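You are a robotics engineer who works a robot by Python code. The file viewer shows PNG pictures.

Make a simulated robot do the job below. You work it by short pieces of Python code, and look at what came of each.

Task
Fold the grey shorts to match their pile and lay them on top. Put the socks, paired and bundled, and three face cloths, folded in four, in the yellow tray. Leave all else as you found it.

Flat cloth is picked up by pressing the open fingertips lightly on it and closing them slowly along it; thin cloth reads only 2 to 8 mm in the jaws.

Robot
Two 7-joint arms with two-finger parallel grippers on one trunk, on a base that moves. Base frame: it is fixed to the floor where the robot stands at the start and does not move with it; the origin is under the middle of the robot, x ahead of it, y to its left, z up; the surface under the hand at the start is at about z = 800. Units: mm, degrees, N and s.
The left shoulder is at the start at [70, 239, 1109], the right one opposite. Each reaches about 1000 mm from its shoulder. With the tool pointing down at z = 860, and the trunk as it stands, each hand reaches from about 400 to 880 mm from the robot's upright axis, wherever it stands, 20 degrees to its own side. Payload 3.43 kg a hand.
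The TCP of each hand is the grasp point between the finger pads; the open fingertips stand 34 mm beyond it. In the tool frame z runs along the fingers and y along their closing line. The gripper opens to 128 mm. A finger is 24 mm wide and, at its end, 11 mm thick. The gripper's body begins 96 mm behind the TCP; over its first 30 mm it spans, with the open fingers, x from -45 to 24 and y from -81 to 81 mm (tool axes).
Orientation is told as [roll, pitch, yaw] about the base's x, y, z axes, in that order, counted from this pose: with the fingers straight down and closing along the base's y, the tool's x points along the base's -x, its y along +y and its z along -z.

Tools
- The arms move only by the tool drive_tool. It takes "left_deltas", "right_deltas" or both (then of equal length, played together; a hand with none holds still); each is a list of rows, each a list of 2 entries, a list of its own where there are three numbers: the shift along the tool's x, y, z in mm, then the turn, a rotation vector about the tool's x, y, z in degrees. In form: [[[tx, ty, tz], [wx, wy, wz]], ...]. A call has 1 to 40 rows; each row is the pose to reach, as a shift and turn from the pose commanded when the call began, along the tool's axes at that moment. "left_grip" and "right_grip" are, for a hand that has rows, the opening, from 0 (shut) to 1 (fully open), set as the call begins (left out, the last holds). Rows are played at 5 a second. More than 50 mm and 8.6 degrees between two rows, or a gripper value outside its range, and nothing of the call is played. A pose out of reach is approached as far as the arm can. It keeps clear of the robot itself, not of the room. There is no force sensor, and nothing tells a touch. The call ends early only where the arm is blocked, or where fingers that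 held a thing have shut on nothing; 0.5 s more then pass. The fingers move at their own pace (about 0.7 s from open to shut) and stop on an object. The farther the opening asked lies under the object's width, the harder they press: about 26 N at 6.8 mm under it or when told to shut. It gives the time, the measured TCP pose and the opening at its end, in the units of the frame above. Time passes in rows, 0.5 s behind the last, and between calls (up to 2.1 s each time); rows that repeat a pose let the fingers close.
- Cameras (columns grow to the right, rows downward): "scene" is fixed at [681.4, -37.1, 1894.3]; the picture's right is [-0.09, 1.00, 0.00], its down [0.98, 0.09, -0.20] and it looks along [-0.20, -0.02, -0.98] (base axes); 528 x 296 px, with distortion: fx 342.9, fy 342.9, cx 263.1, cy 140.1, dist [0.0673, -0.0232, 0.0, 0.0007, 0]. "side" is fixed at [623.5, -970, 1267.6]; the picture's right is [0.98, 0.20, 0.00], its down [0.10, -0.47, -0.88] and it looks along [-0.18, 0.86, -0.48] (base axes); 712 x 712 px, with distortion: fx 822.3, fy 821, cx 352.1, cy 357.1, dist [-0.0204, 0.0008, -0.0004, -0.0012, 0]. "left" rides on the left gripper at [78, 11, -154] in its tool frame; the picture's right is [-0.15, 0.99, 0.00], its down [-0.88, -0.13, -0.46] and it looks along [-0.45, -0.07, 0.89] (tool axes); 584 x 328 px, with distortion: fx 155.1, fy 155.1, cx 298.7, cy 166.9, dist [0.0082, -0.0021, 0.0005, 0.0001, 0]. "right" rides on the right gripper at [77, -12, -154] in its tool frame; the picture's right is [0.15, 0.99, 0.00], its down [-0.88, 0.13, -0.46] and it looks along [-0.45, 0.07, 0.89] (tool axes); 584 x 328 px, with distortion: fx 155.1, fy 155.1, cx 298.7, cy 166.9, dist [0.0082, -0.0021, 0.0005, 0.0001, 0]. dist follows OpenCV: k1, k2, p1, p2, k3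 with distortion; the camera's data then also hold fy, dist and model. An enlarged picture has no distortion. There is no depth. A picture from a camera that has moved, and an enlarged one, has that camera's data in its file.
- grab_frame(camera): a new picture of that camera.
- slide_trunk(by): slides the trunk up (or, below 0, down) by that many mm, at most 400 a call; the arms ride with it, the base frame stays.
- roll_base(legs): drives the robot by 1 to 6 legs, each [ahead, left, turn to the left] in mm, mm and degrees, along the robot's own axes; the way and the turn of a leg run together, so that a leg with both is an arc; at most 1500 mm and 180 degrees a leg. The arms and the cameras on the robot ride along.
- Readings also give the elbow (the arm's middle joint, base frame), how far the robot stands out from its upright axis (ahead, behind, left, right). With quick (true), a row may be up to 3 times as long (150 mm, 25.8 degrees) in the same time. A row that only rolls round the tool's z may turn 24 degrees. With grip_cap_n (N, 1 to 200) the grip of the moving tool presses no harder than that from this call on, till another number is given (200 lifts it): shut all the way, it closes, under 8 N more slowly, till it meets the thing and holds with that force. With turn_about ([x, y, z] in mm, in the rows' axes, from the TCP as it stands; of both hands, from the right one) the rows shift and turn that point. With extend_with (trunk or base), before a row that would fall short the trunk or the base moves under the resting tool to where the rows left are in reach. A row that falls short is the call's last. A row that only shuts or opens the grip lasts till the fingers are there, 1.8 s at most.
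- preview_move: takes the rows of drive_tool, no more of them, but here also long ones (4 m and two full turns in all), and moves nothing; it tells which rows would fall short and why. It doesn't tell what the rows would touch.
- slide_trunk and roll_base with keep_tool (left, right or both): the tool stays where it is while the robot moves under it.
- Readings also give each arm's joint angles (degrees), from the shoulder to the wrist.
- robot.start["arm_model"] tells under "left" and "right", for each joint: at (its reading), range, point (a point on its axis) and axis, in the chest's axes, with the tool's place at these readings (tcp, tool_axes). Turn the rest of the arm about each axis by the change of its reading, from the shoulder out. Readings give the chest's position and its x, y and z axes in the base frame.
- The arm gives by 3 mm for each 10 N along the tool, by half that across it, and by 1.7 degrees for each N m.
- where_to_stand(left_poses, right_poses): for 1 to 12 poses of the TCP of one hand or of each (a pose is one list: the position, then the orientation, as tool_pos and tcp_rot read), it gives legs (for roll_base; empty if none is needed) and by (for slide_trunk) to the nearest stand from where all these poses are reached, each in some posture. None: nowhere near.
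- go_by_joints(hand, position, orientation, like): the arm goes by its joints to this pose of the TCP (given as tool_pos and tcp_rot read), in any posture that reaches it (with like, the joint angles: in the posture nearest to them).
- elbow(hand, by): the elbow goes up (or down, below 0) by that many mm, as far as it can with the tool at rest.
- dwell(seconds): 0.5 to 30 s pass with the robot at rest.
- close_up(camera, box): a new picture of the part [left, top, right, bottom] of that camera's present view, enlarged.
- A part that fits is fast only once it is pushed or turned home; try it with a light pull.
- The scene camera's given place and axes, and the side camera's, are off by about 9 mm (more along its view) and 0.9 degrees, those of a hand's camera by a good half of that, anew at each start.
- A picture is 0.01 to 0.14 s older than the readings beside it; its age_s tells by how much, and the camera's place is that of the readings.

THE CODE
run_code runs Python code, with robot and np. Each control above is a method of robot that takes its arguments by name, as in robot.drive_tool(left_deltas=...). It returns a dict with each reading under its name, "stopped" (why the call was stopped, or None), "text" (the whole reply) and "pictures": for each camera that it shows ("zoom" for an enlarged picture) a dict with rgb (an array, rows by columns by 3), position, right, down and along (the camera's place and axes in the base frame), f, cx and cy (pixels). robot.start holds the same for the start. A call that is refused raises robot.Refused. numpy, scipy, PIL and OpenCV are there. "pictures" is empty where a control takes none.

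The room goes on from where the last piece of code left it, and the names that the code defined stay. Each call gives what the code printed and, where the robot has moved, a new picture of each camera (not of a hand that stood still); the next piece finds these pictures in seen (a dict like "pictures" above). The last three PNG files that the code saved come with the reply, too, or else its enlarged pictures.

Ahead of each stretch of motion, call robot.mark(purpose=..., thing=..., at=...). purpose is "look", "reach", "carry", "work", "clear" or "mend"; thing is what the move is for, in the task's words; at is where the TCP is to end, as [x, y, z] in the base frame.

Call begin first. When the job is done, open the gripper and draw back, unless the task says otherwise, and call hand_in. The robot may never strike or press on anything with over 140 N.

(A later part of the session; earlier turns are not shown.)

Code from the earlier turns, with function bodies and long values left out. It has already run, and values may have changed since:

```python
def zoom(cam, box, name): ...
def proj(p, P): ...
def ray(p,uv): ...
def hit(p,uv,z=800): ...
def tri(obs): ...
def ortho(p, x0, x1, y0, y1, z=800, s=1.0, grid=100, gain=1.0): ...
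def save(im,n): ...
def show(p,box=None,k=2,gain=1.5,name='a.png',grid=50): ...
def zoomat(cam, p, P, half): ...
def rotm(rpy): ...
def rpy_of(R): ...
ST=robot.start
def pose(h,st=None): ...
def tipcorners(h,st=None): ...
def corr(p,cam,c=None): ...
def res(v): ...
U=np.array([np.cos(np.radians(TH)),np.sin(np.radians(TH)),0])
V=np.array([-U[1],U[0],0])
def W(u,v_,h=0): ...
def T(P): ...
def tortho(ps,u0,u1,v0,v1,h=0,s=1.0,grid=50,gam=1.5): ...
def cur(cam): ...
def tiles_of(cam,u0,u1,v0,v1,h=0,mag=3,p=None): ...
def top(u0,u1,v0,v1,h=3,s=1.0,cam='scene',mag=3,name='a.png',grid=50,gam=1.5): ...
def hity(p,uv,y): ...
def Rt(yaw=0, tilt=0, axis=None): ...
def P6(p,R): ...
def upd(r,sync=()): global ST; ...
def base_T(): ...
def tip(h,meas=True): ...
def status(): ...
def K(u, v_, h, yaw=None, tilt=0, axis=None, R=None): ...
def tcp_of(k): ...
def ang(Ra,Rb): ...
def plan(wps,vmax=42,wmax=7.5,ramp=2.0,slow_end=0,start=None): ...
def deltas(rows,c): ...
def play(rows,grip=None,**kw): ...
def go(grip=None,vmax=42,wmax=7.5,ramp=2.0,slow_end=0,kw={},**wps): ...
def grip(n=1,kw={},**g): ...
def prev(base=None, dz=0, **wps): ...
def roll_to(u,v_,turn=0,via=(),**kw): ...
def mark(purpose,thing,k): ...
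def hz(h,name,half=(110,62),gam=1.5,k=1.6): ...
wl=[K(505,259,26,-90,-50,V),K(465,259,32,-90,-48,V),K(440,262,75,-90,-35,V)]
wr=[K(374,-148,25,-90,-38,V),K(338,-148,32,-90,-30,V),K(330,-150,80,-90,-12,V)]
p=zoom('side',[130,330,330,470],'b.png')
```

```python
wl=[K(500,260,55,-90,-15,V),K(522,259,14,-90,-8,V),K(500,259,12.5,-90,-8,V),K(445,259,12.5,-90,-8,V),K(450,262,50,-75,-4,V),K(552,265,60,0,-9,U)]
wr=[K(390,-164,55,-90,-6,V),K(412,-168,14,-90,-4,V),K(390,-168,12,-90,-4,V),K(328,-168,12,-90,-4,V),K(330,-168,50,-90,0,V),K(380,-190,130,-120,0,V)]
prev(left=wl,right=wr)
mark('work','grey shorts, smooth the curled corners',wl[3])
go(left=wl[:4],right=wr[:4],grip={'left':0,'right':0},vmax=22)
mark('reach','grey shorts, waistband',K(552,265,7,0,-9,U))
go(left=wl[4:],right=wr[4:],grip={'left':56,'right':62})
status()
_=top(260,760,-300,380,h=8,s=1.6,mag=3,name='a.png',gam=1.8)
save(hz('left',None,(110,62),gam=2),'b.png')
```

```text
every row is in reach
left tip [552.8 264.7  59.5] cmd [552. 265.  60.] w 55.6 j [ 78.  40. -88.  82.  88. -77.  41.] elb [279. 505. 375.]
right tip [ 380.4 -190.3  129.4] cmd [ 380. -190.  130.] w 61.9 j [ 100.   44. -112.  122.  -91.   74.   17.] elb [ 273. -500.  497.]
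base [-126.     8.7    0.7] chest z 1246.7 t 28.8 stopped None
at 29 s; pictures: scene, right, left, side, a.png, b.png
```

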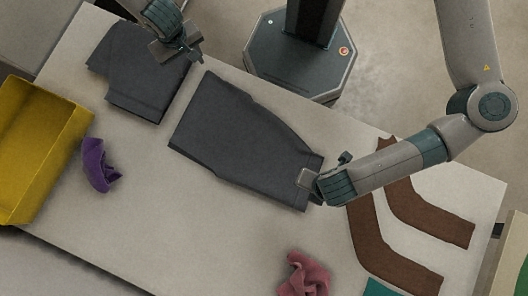

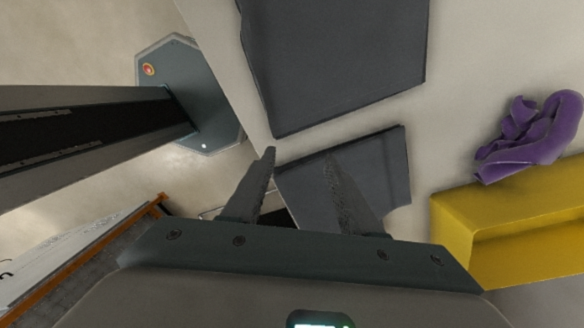

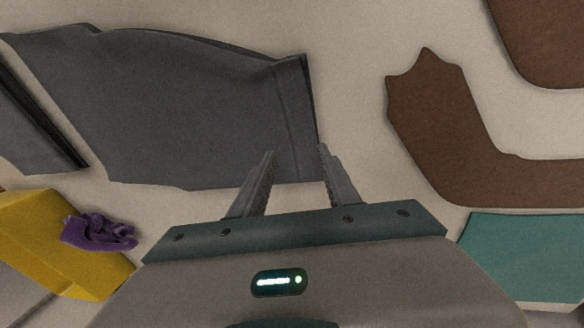

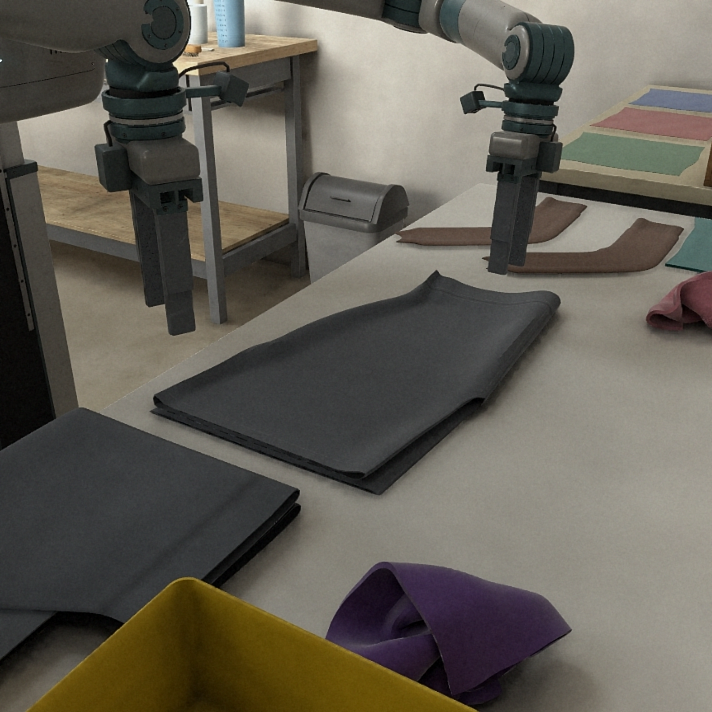

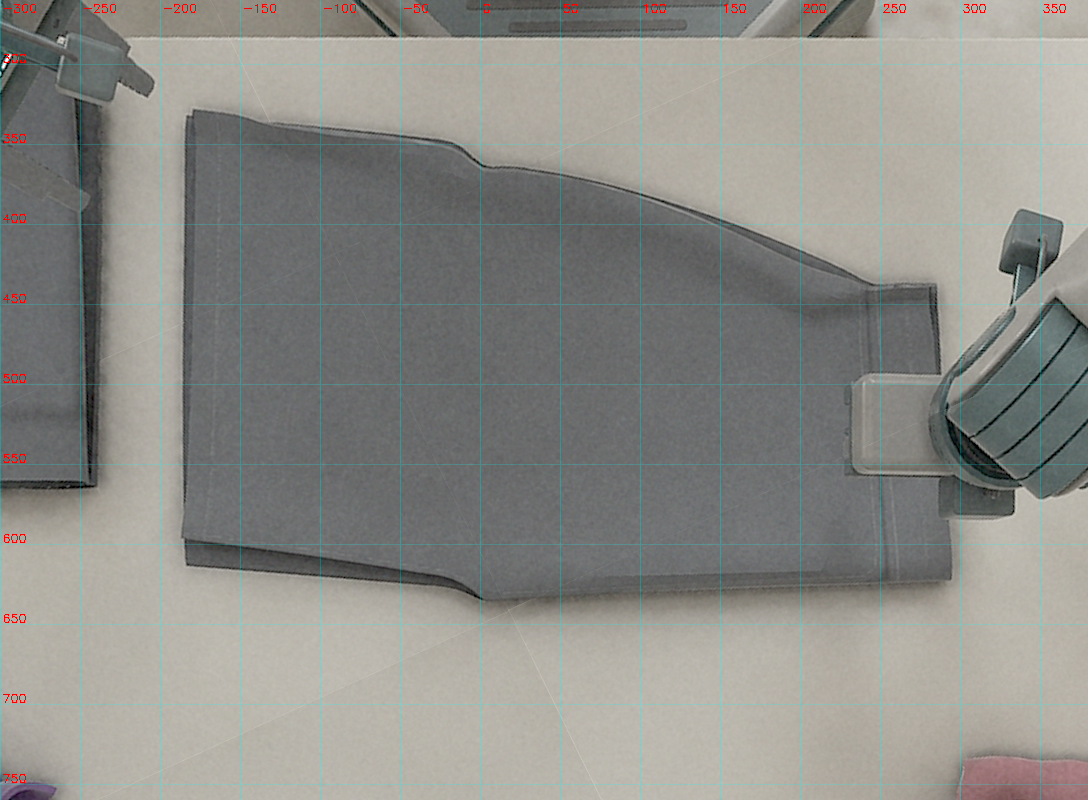

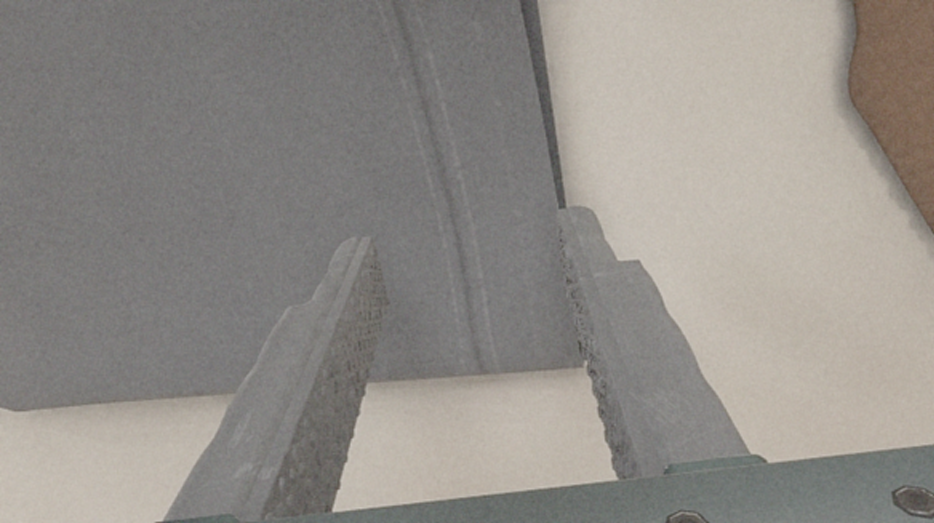

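```python
_=top(-1800,800,-2200,400,h=-798,s=0.42,cam='right',mag=2,name='a.png',grid=200)
p=zoom('right',[0,150,300,328],'b.png'); show(p,k=2,gain=1.5,name='b.png',grid=0)
_=top(400,680,150,400,h=8,s=3,cam='left',mag=3,name='c.png',gam=2)
print(ST['stands out'])
```

```text
[740.0, 300.0, 560.0, 600.0]
at 29 s; pictures: a.png, b.png, c.png
```

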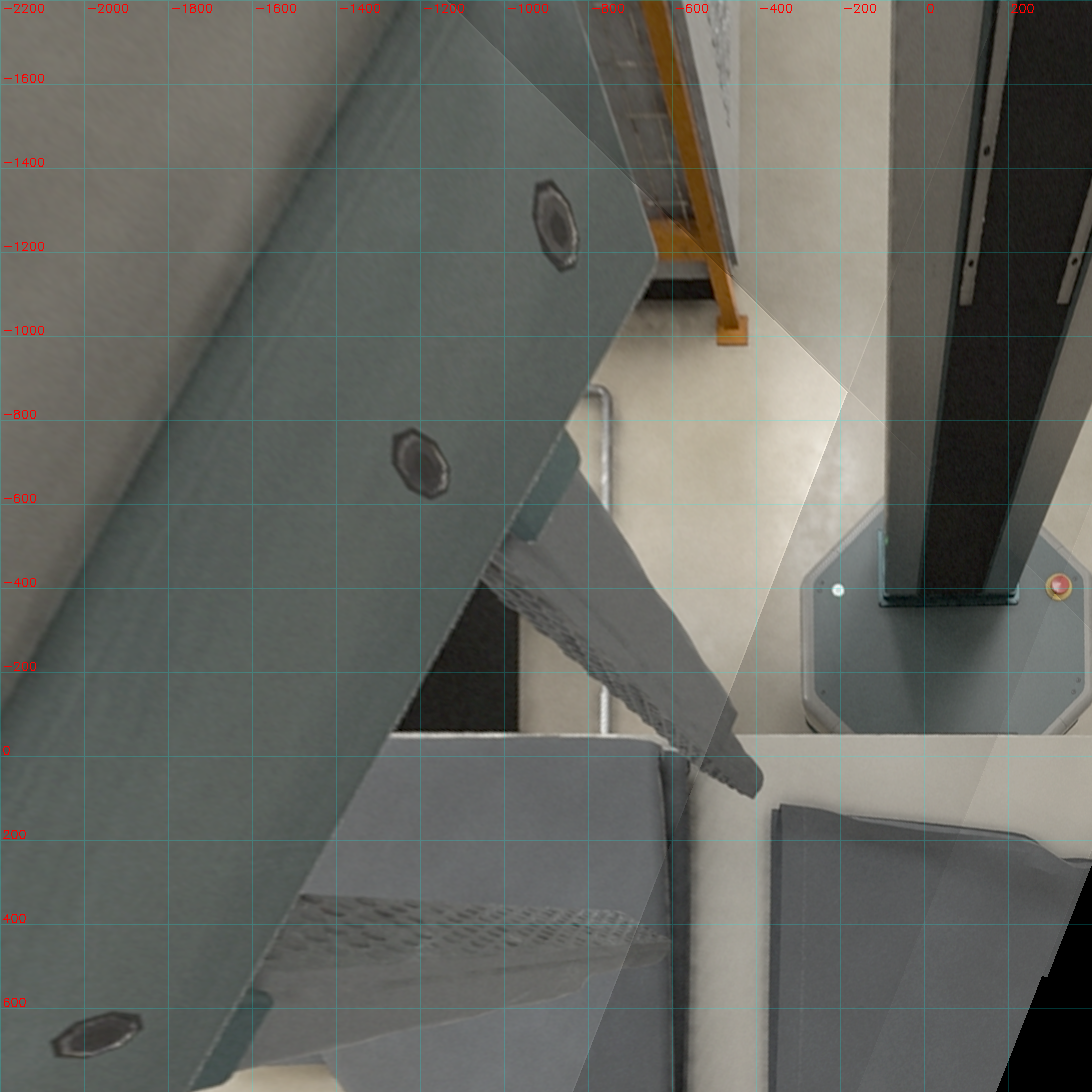

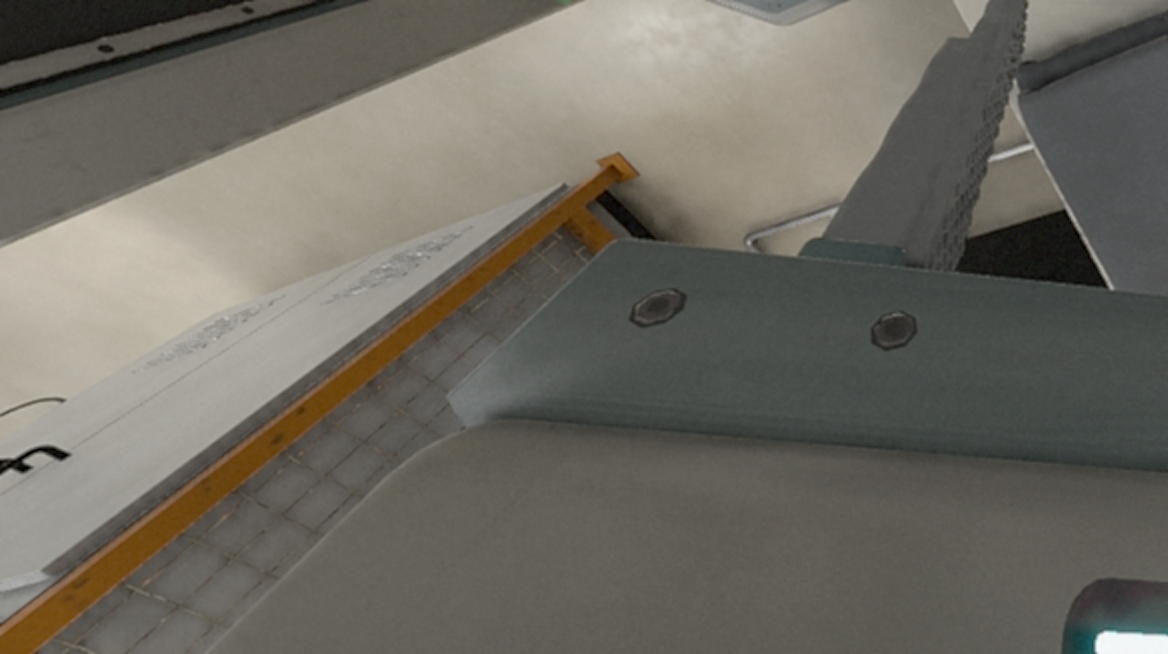

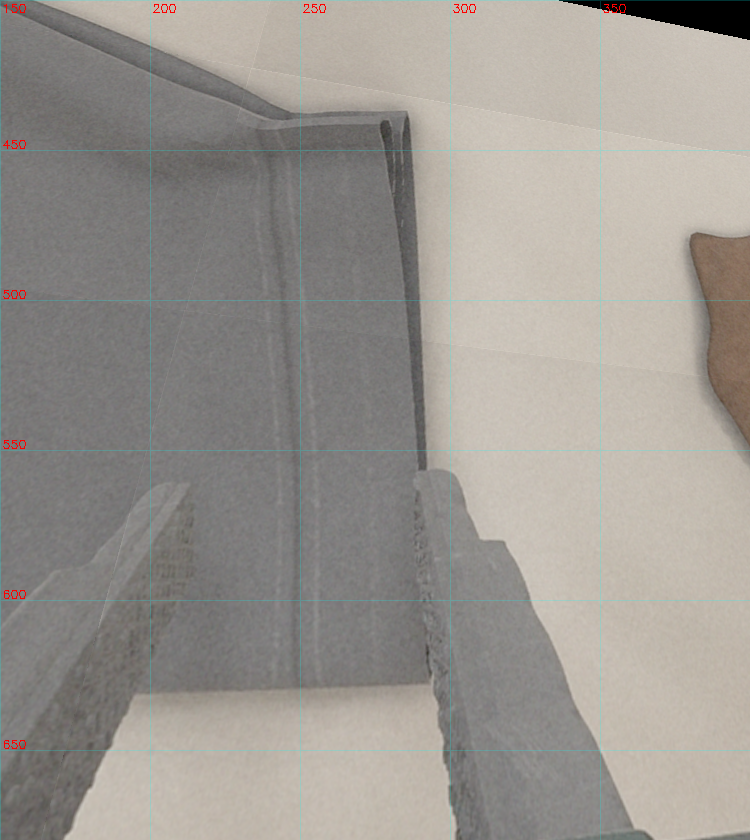

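```python
k=K(531,267,2.5,2,-9,U)
mark('reach','grey shorts, waistband',k)
go(left=[K(533,267,30,2,-9,U),k],grip={'left':60},vmax=25,slow_end=3)
status()
mark('work','grey shorts, pinch waistband',k)
grip(6,left=0)
status()
save(hz('left',None,(80,45),gam=2),'b.png')
_=top(260,760,-300,380,h=8,s=1.6,mag=3,name='a.png',gam=1.8)
```

```text
left tip [532.  266.9   7.8] cmd [531.  267.    2.5] w 59.2 j [ 73.  40. -88.  84.  84. -73.  44.] elb [268. 510. 347.]
right tip [ 380.  -190.6  129.3] cmd [ 380. -190.  130.] w 61.9 j [ 100.   44. -112.  122.  -91.   73.   17.] elb [ 274. -499.  496.]
base [-126.     8.7    0.7] chest z 1246.9 t 30.7 stopped None
left tip [533.2 266.2   8.6] cmd [531.  267.    2.5] w 7.3 j [ 73.  41. -89.  84.  85. -72.  44.] elb [267. 513. 351.]
right tip [ 380.2 -190.5  129.4] cmd [ 380. -190.  130.] w 61.9 j [ 100.   44. -112.  122.  -91.   74.   17.] elb [ 274. -499.  497.]
base [-126.     8.7    0.7] chest z 1246.8 t 32.2 stopped None
at 32 s; pictures: scene, left, side, b.png, a.png
```

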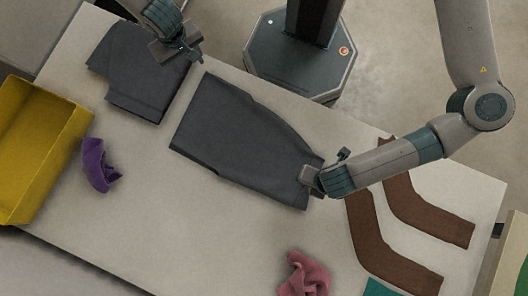

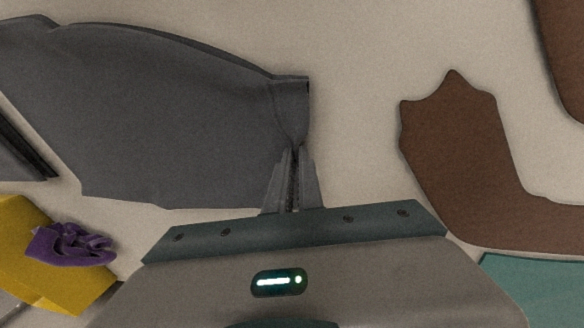

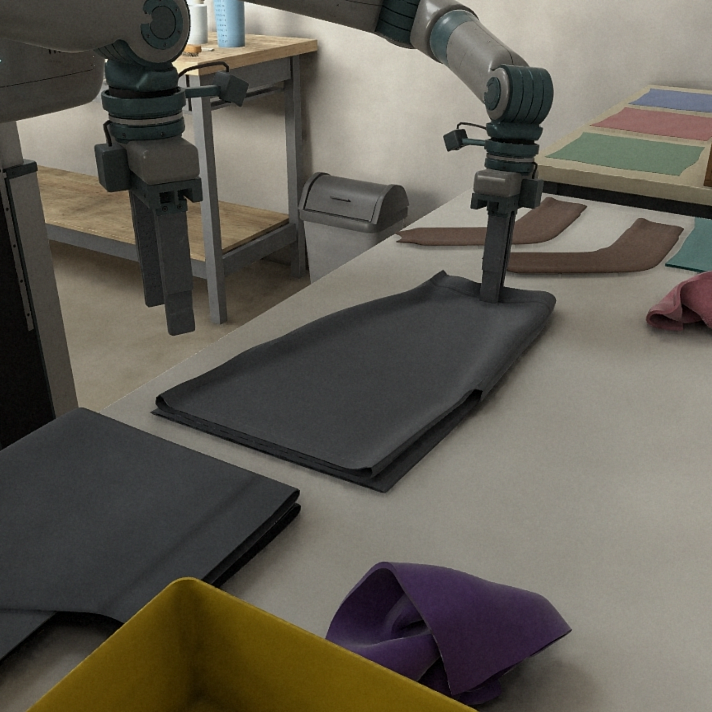

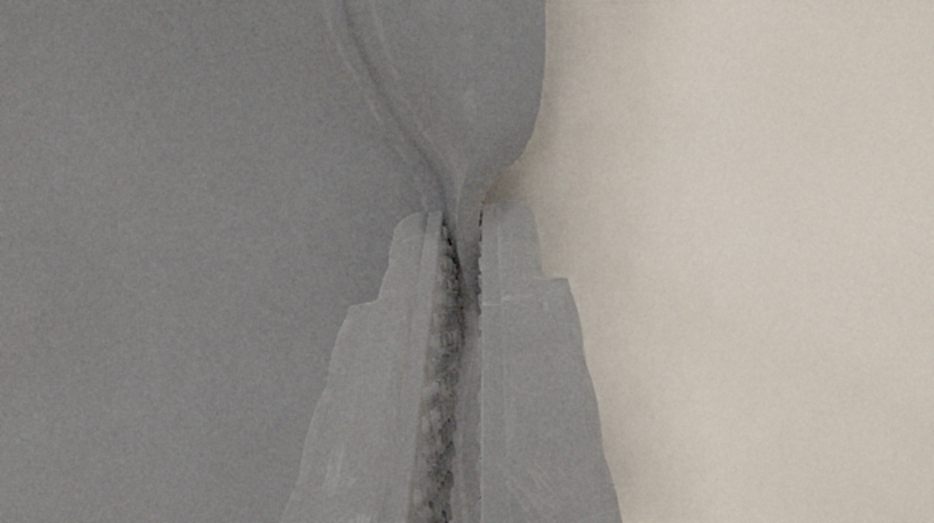

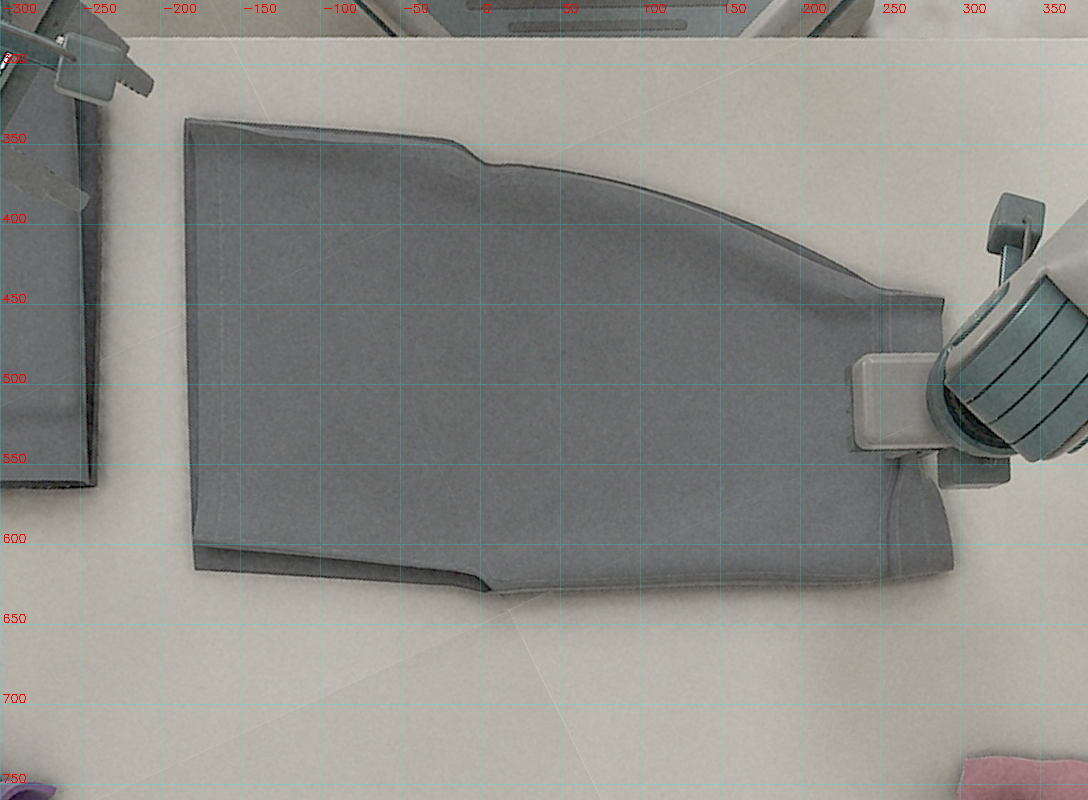

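```python
mark('work','grey shorts, fold waist over legs',K(530,-200,40,0,45,U))
go(left=[K(531,255,40,2,-3,U),K(532,175,140,1,15,U)],vmax=28)
status()
p=zoom('side',[330,130,600,400],'a.png'); show(p,k=1.3,gain=2.0,name='a.png',grid=0)
save(hz('left',None,(130,73),gam=2),'b.png')
```

```text
left tip [532.5 174.9 139.6] cmd [532. 175. 140.] w 4.6 j [ 89.  22. -96.  86.  83. -97.  64.] elb [347. 389. 441.]
right tip [ 380.6 -190.6  129.2] cmd [ 380. -190.  130.] w 61.9 j [ 101.   44. -112.  122.  -92.   73.   18.] elb [ 274. -499.  499.]
base [-126.     8.7    0.7] chest z 1248.8 t 34.6 stopped None
at 35 s; pictures: scene, left, side, a.png, b.png
```

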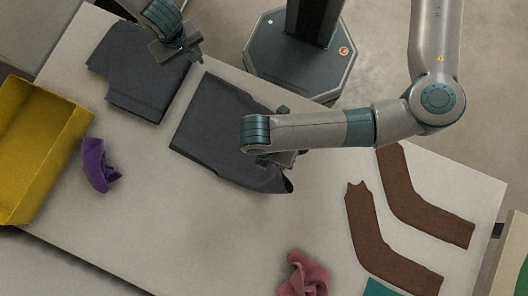

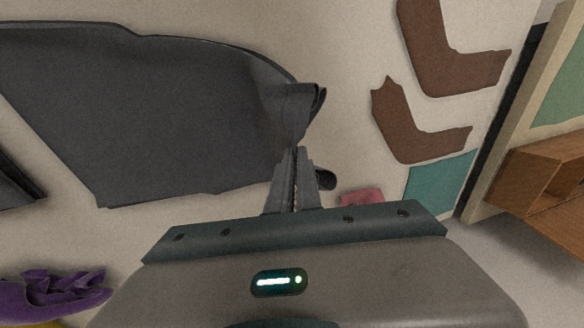

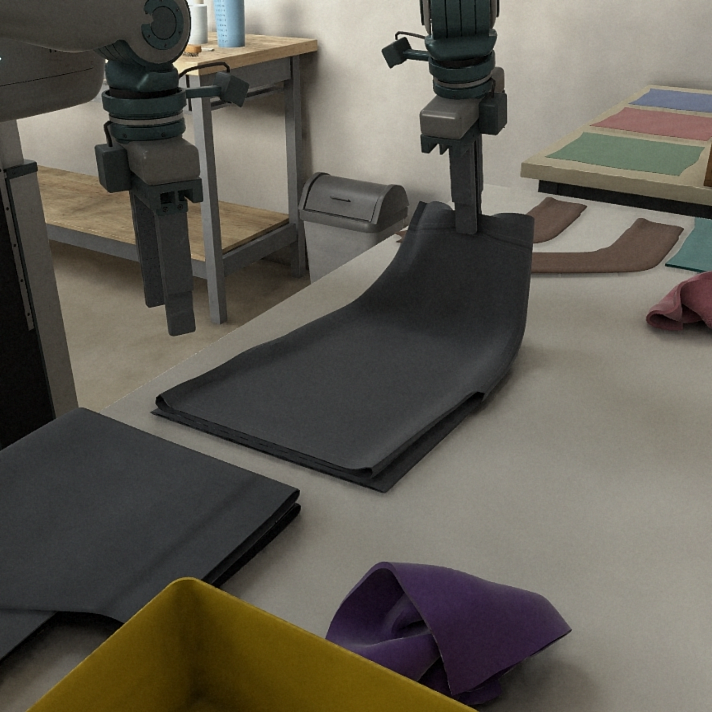

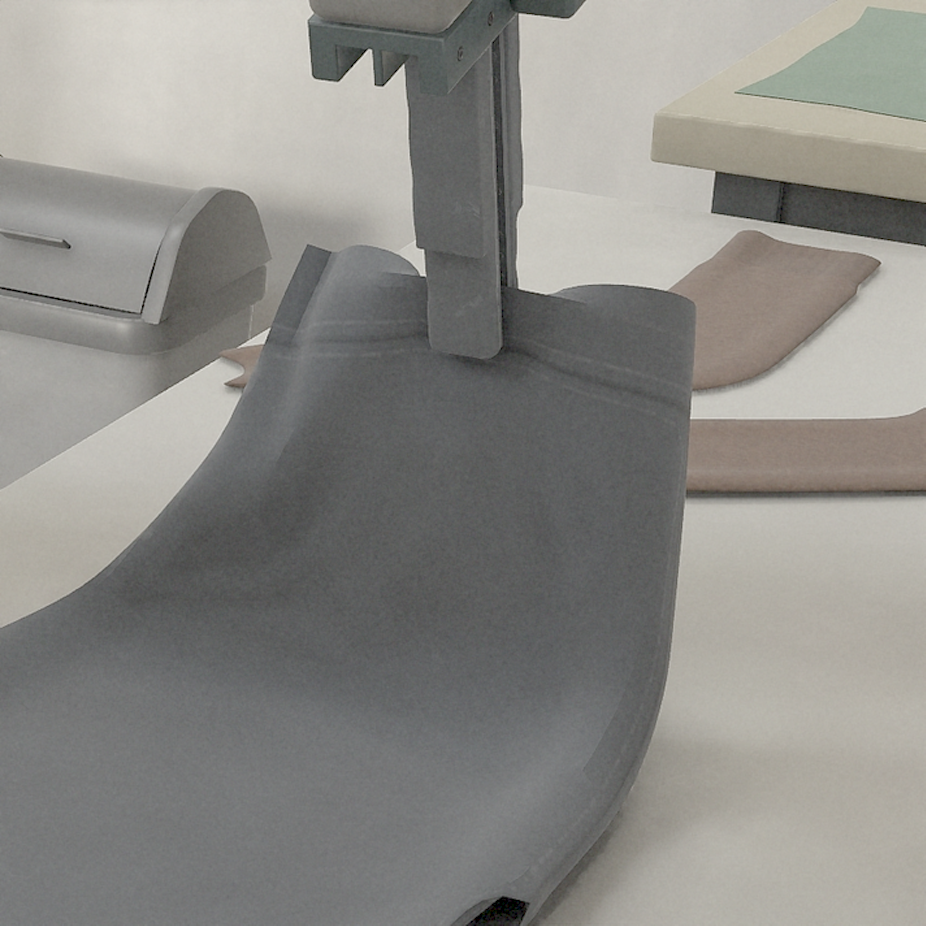

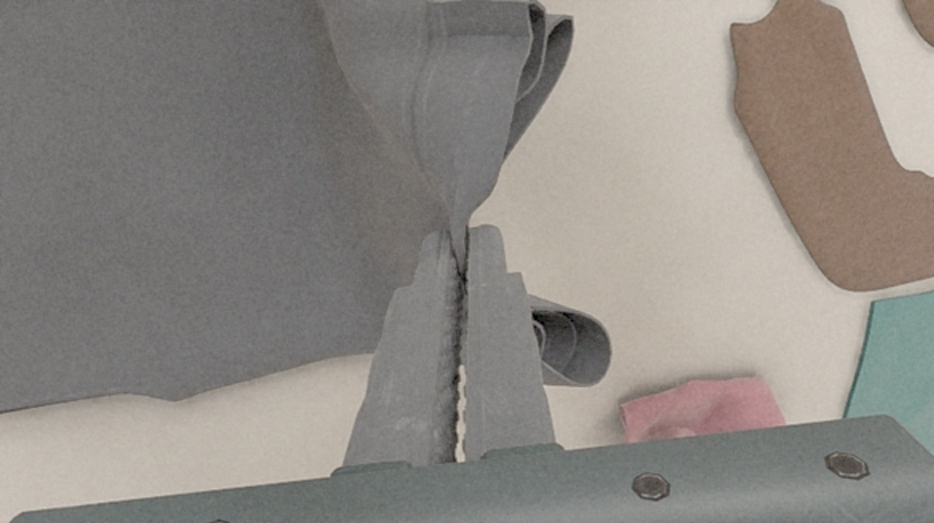

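```python
b=base_T()
prev(base=(b[0],b[1]-275,b[2]),left=[K(540,-170,100,0,30,U),K(544,-218,44,0,45,U),K(544,-270,70,0,40,U)])
roll_to(b[0],b[1]-275,b[2])
status()
_=top(260,760,-400,280,h=8,s=1.6,mag=3,name='a.png',gam=1.8)
```

```text
every row is in reach
left tip [533.9 -96.8 139.6] cmd [533.9 -96.8 139.6] w 4.6 j [ 89.  22. -96.  86.  82. -97.  64.] elb [348. 117. 441.]
right tip [ 381.  -461.6  129.6] cmd [ 381.  -461.6  129.6] w 61.9 j [ 101.   44. -112.  122.  -92.   73.   18.] elb [ 274. -770.  500.]
base [-126.4 -260.2    0.8] chest z 1248.8 t 37.6 stopped None
at 38 s; pictures: scene, right, left, side, a.png
```

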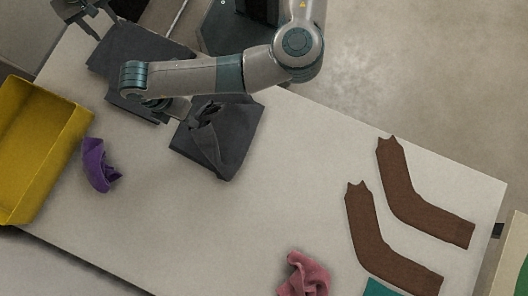

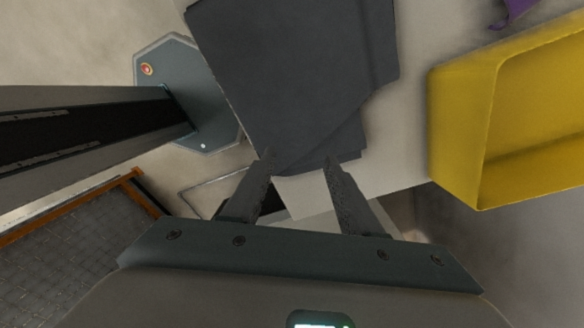

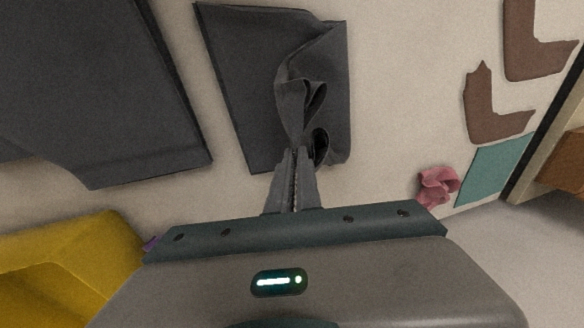

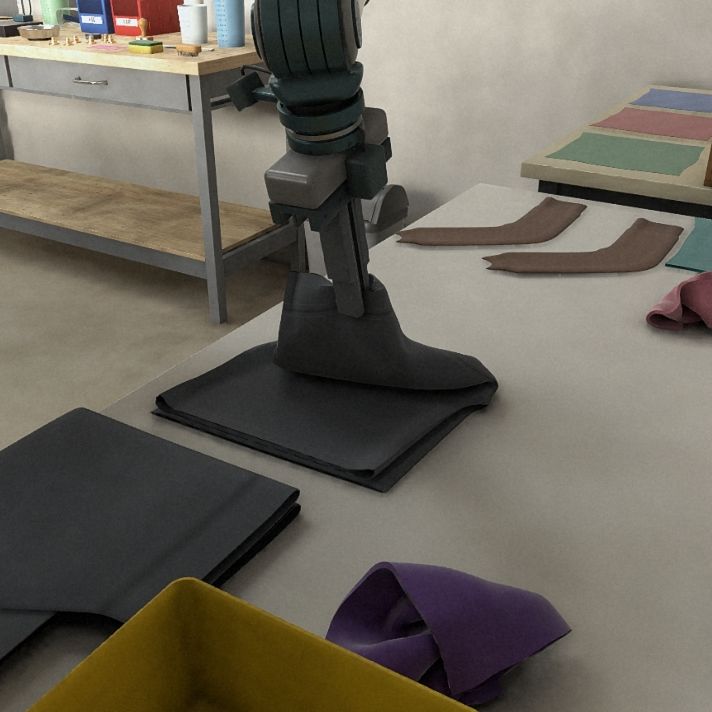

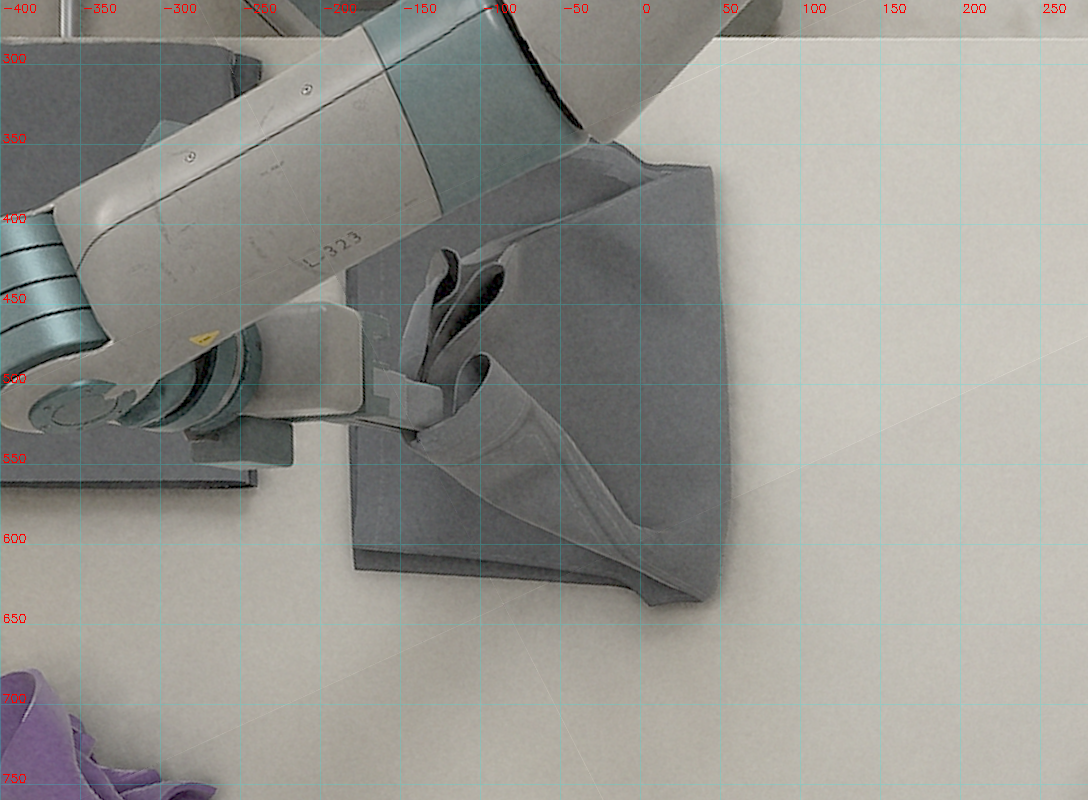

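```python
wl=[K(540,-120,185,-8,25,U),K(545,-165,150,-10,40,U)]
prev(left=wl)
go(left=wl,vmax=25)
status()
p=zoom('side',[200,180,530,510],'b.png'); show(p,k=1.3,gain=2.0,name='b.png',grid=0)
_=top(260,760,-400,280,h=8,s=1.6,mag=3,name='a.png',gam=1.8)
```

```text
every row is in reach
left tip [ 545.2 -164.   149.6] cmd [ 545. -165.  150.] w 4.6 j [  95.   -4. -116.   64.   89. -105.   54.] elb [366. -70. 473.]
right tip [ 381.1 -462.1  129.5] cmd [ 381.  -461.6  129.6] w 61.9 j [ 101.   44. -112.  122.  -92.   73.   18.] elb [ 275. -768.  500.]
base [-126.4 -260.2    0.8] chest z 1248.1 t 40.5 stopped None
at 41 s; pictures: scene, left, side, b.png, a.png
```

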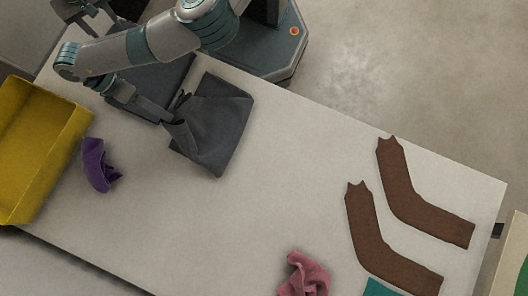

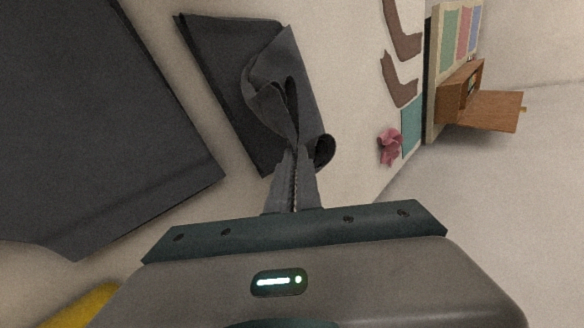

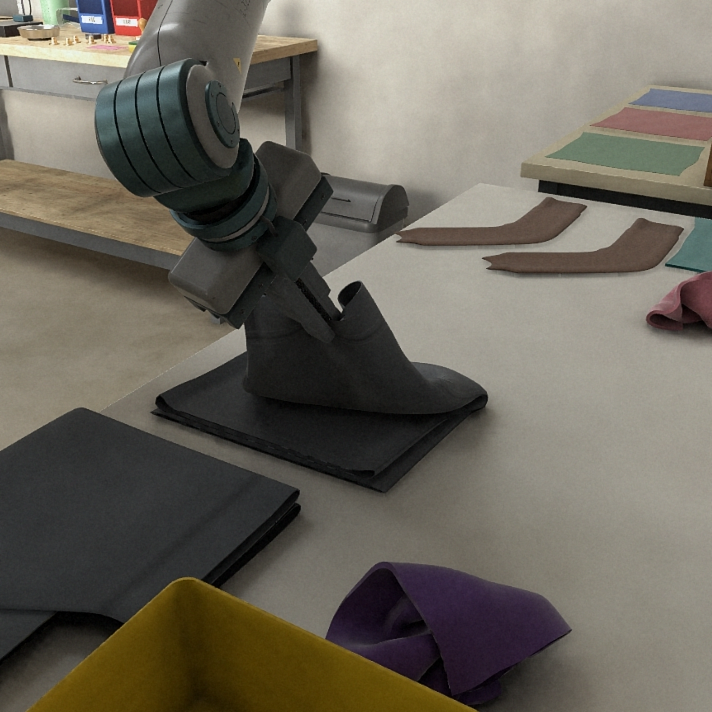

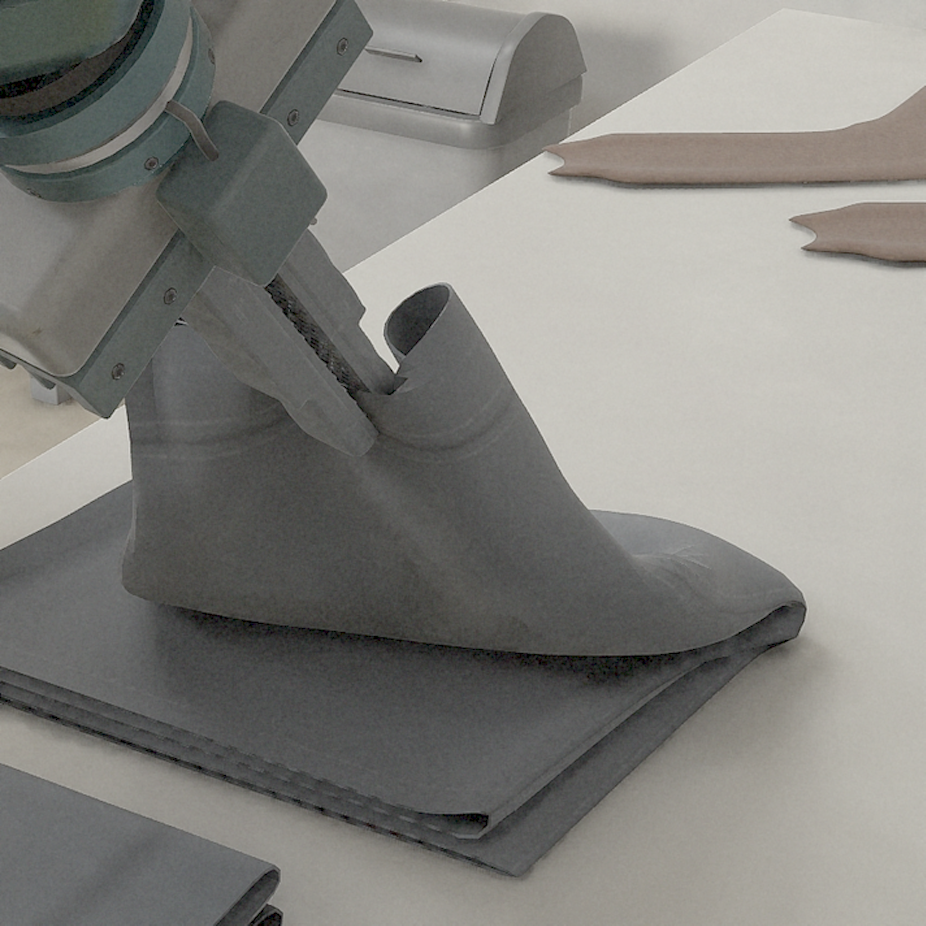

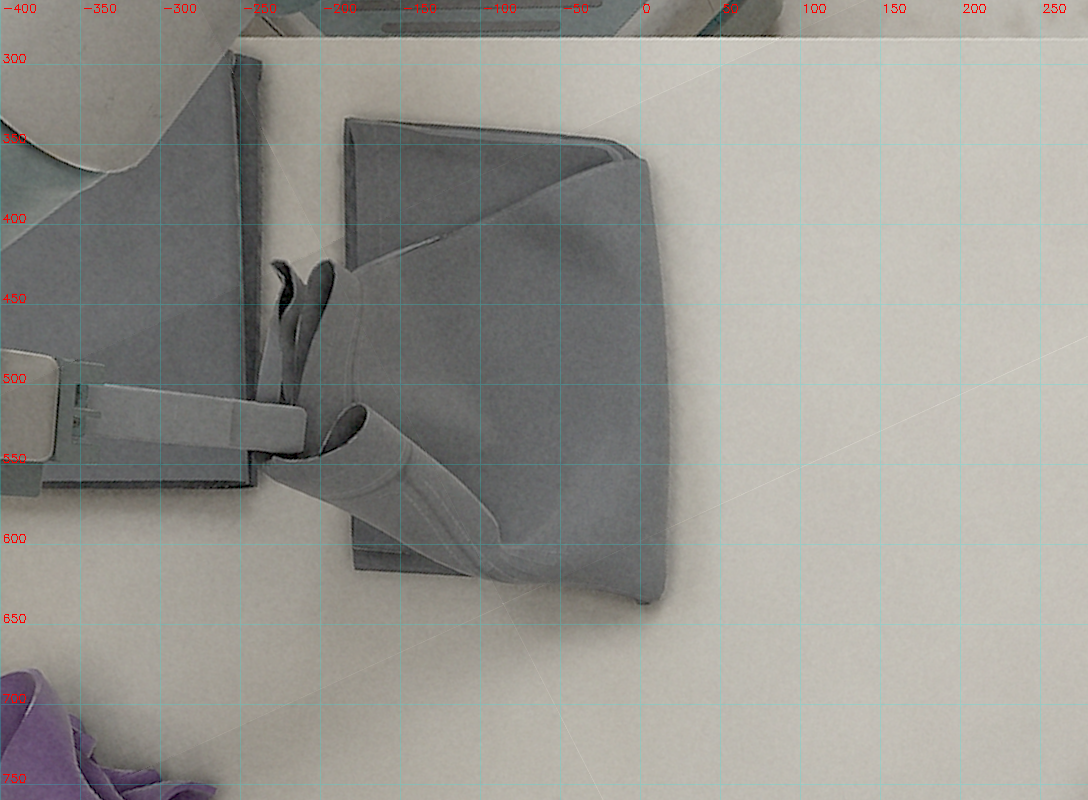

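```python
wl=[K(546,-195,105,-35,46,U),K(547,-215,52,-30,50,U)]
prev(left=wl)
go(left=wl,vmax=25,slow_end=3)
status()
p=zoom('side',[200,240,530,570],'b.png'); show(p,k=1.3,gain=2.0,name='b.png',grid=0)
_=top(260,760,-400,280,h=20,s=1.6,mag=3,name='a.png',gam=1.8)
```

```text
every row is in reach
left tip [ 546.8 -214.5   52.4] cmd [ 547. -215.   52.] w 4.6 j [  78.  -23. -124.   29.   80. -106.   22.] elb [ 315. -202.  353.]
right tip [ 381.  -462.1  129.5] cmd [ 381.  -461.6  129.6] w 61.9 j [ 101.   44. -112.  122.  -92.   73.   18.] elb [ 275. -768.  500.]
base [-126.4 -260.2    0.8] chest z 1248.1 t 43.8 stopped None
at 44 s; pictures: scene, left, side, b.png, a.png
```

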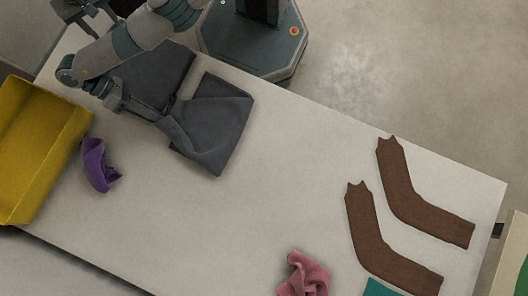

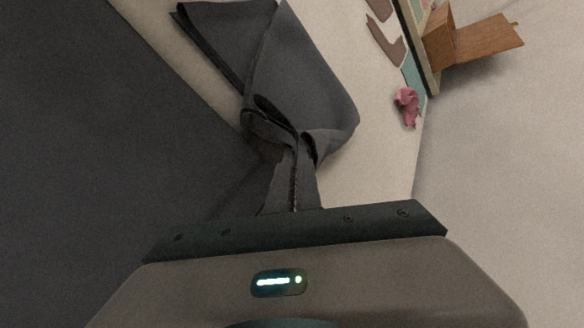

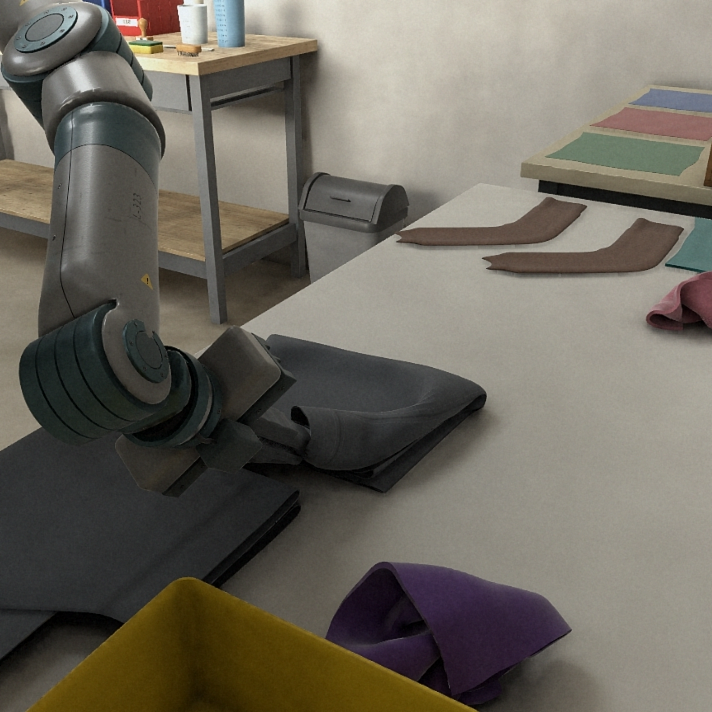

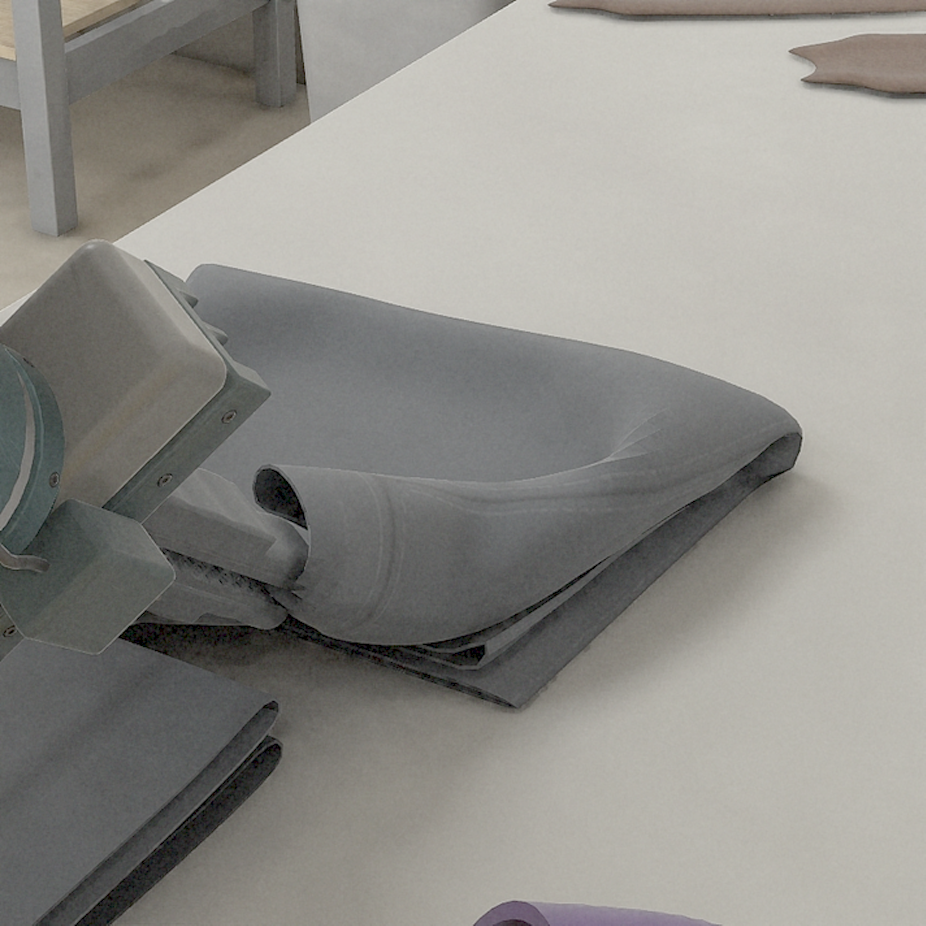

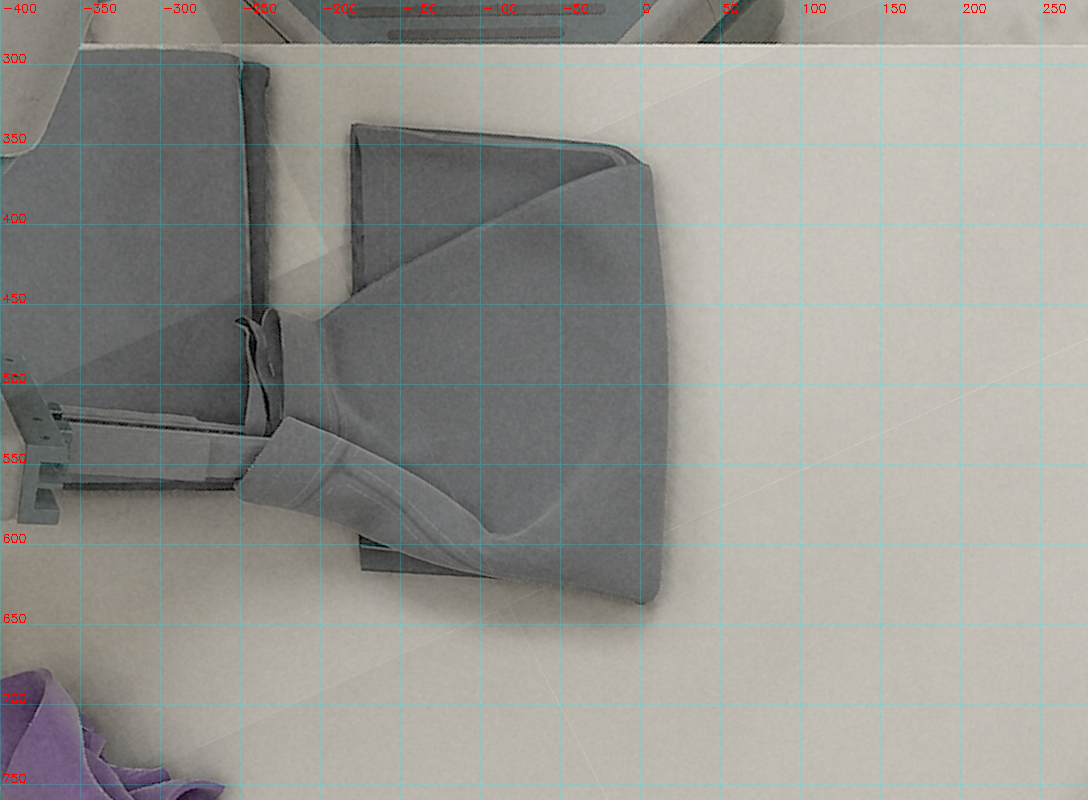

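```python
wl=[K(560,-203,58,-35,46,U),K(600,-215,58,-45,36,U),K(625,-230,66,-45,28,U)]
prev(left=wl)
mark('clear','grey shorts',wl[-1])
go(left=wl,grip={'left':52},vmax=16,wmax=4)
status()
p=zoom('side',[200,240,530,570],'b.png'); show(p,k=1.3,gain=2.0,name='b.png',grid=0)
_=top(260,760,-400,280,h=20,s=1.6,mag=3,name='a.png',gam=1.8)
```

```text
left hand would fall short: row 3 (row 3: joint 2 at its end (1 is at the shoulder); short by 17.0 mm and 4.0 degrees; the last pose is in reach with the trunk moved by -50.0 mm; with extend_with the robot looks for a place from which the rows are in reach)
left tip [ 615.4 -223.4   63.6] cmd [ 625. -230.   66.] w 51.4 j [  80.  -22. -113.   12.   81.  -94.   -9.] elb [ 319. -203.  369.]
right tip [ 381.1 -462.1  129.5] cmd [ 381.  -461.6  129.6] w 61.9 j [ 101.   44. -112.  122.  -92.   73.   18.] elb [ 276. -768.  500.]
base [-126.4 -260.2    0.8] chest z 1249.2 t 46.2 stopped None
at 46 s; pictures: scene, left, side, b.png, a.png
```

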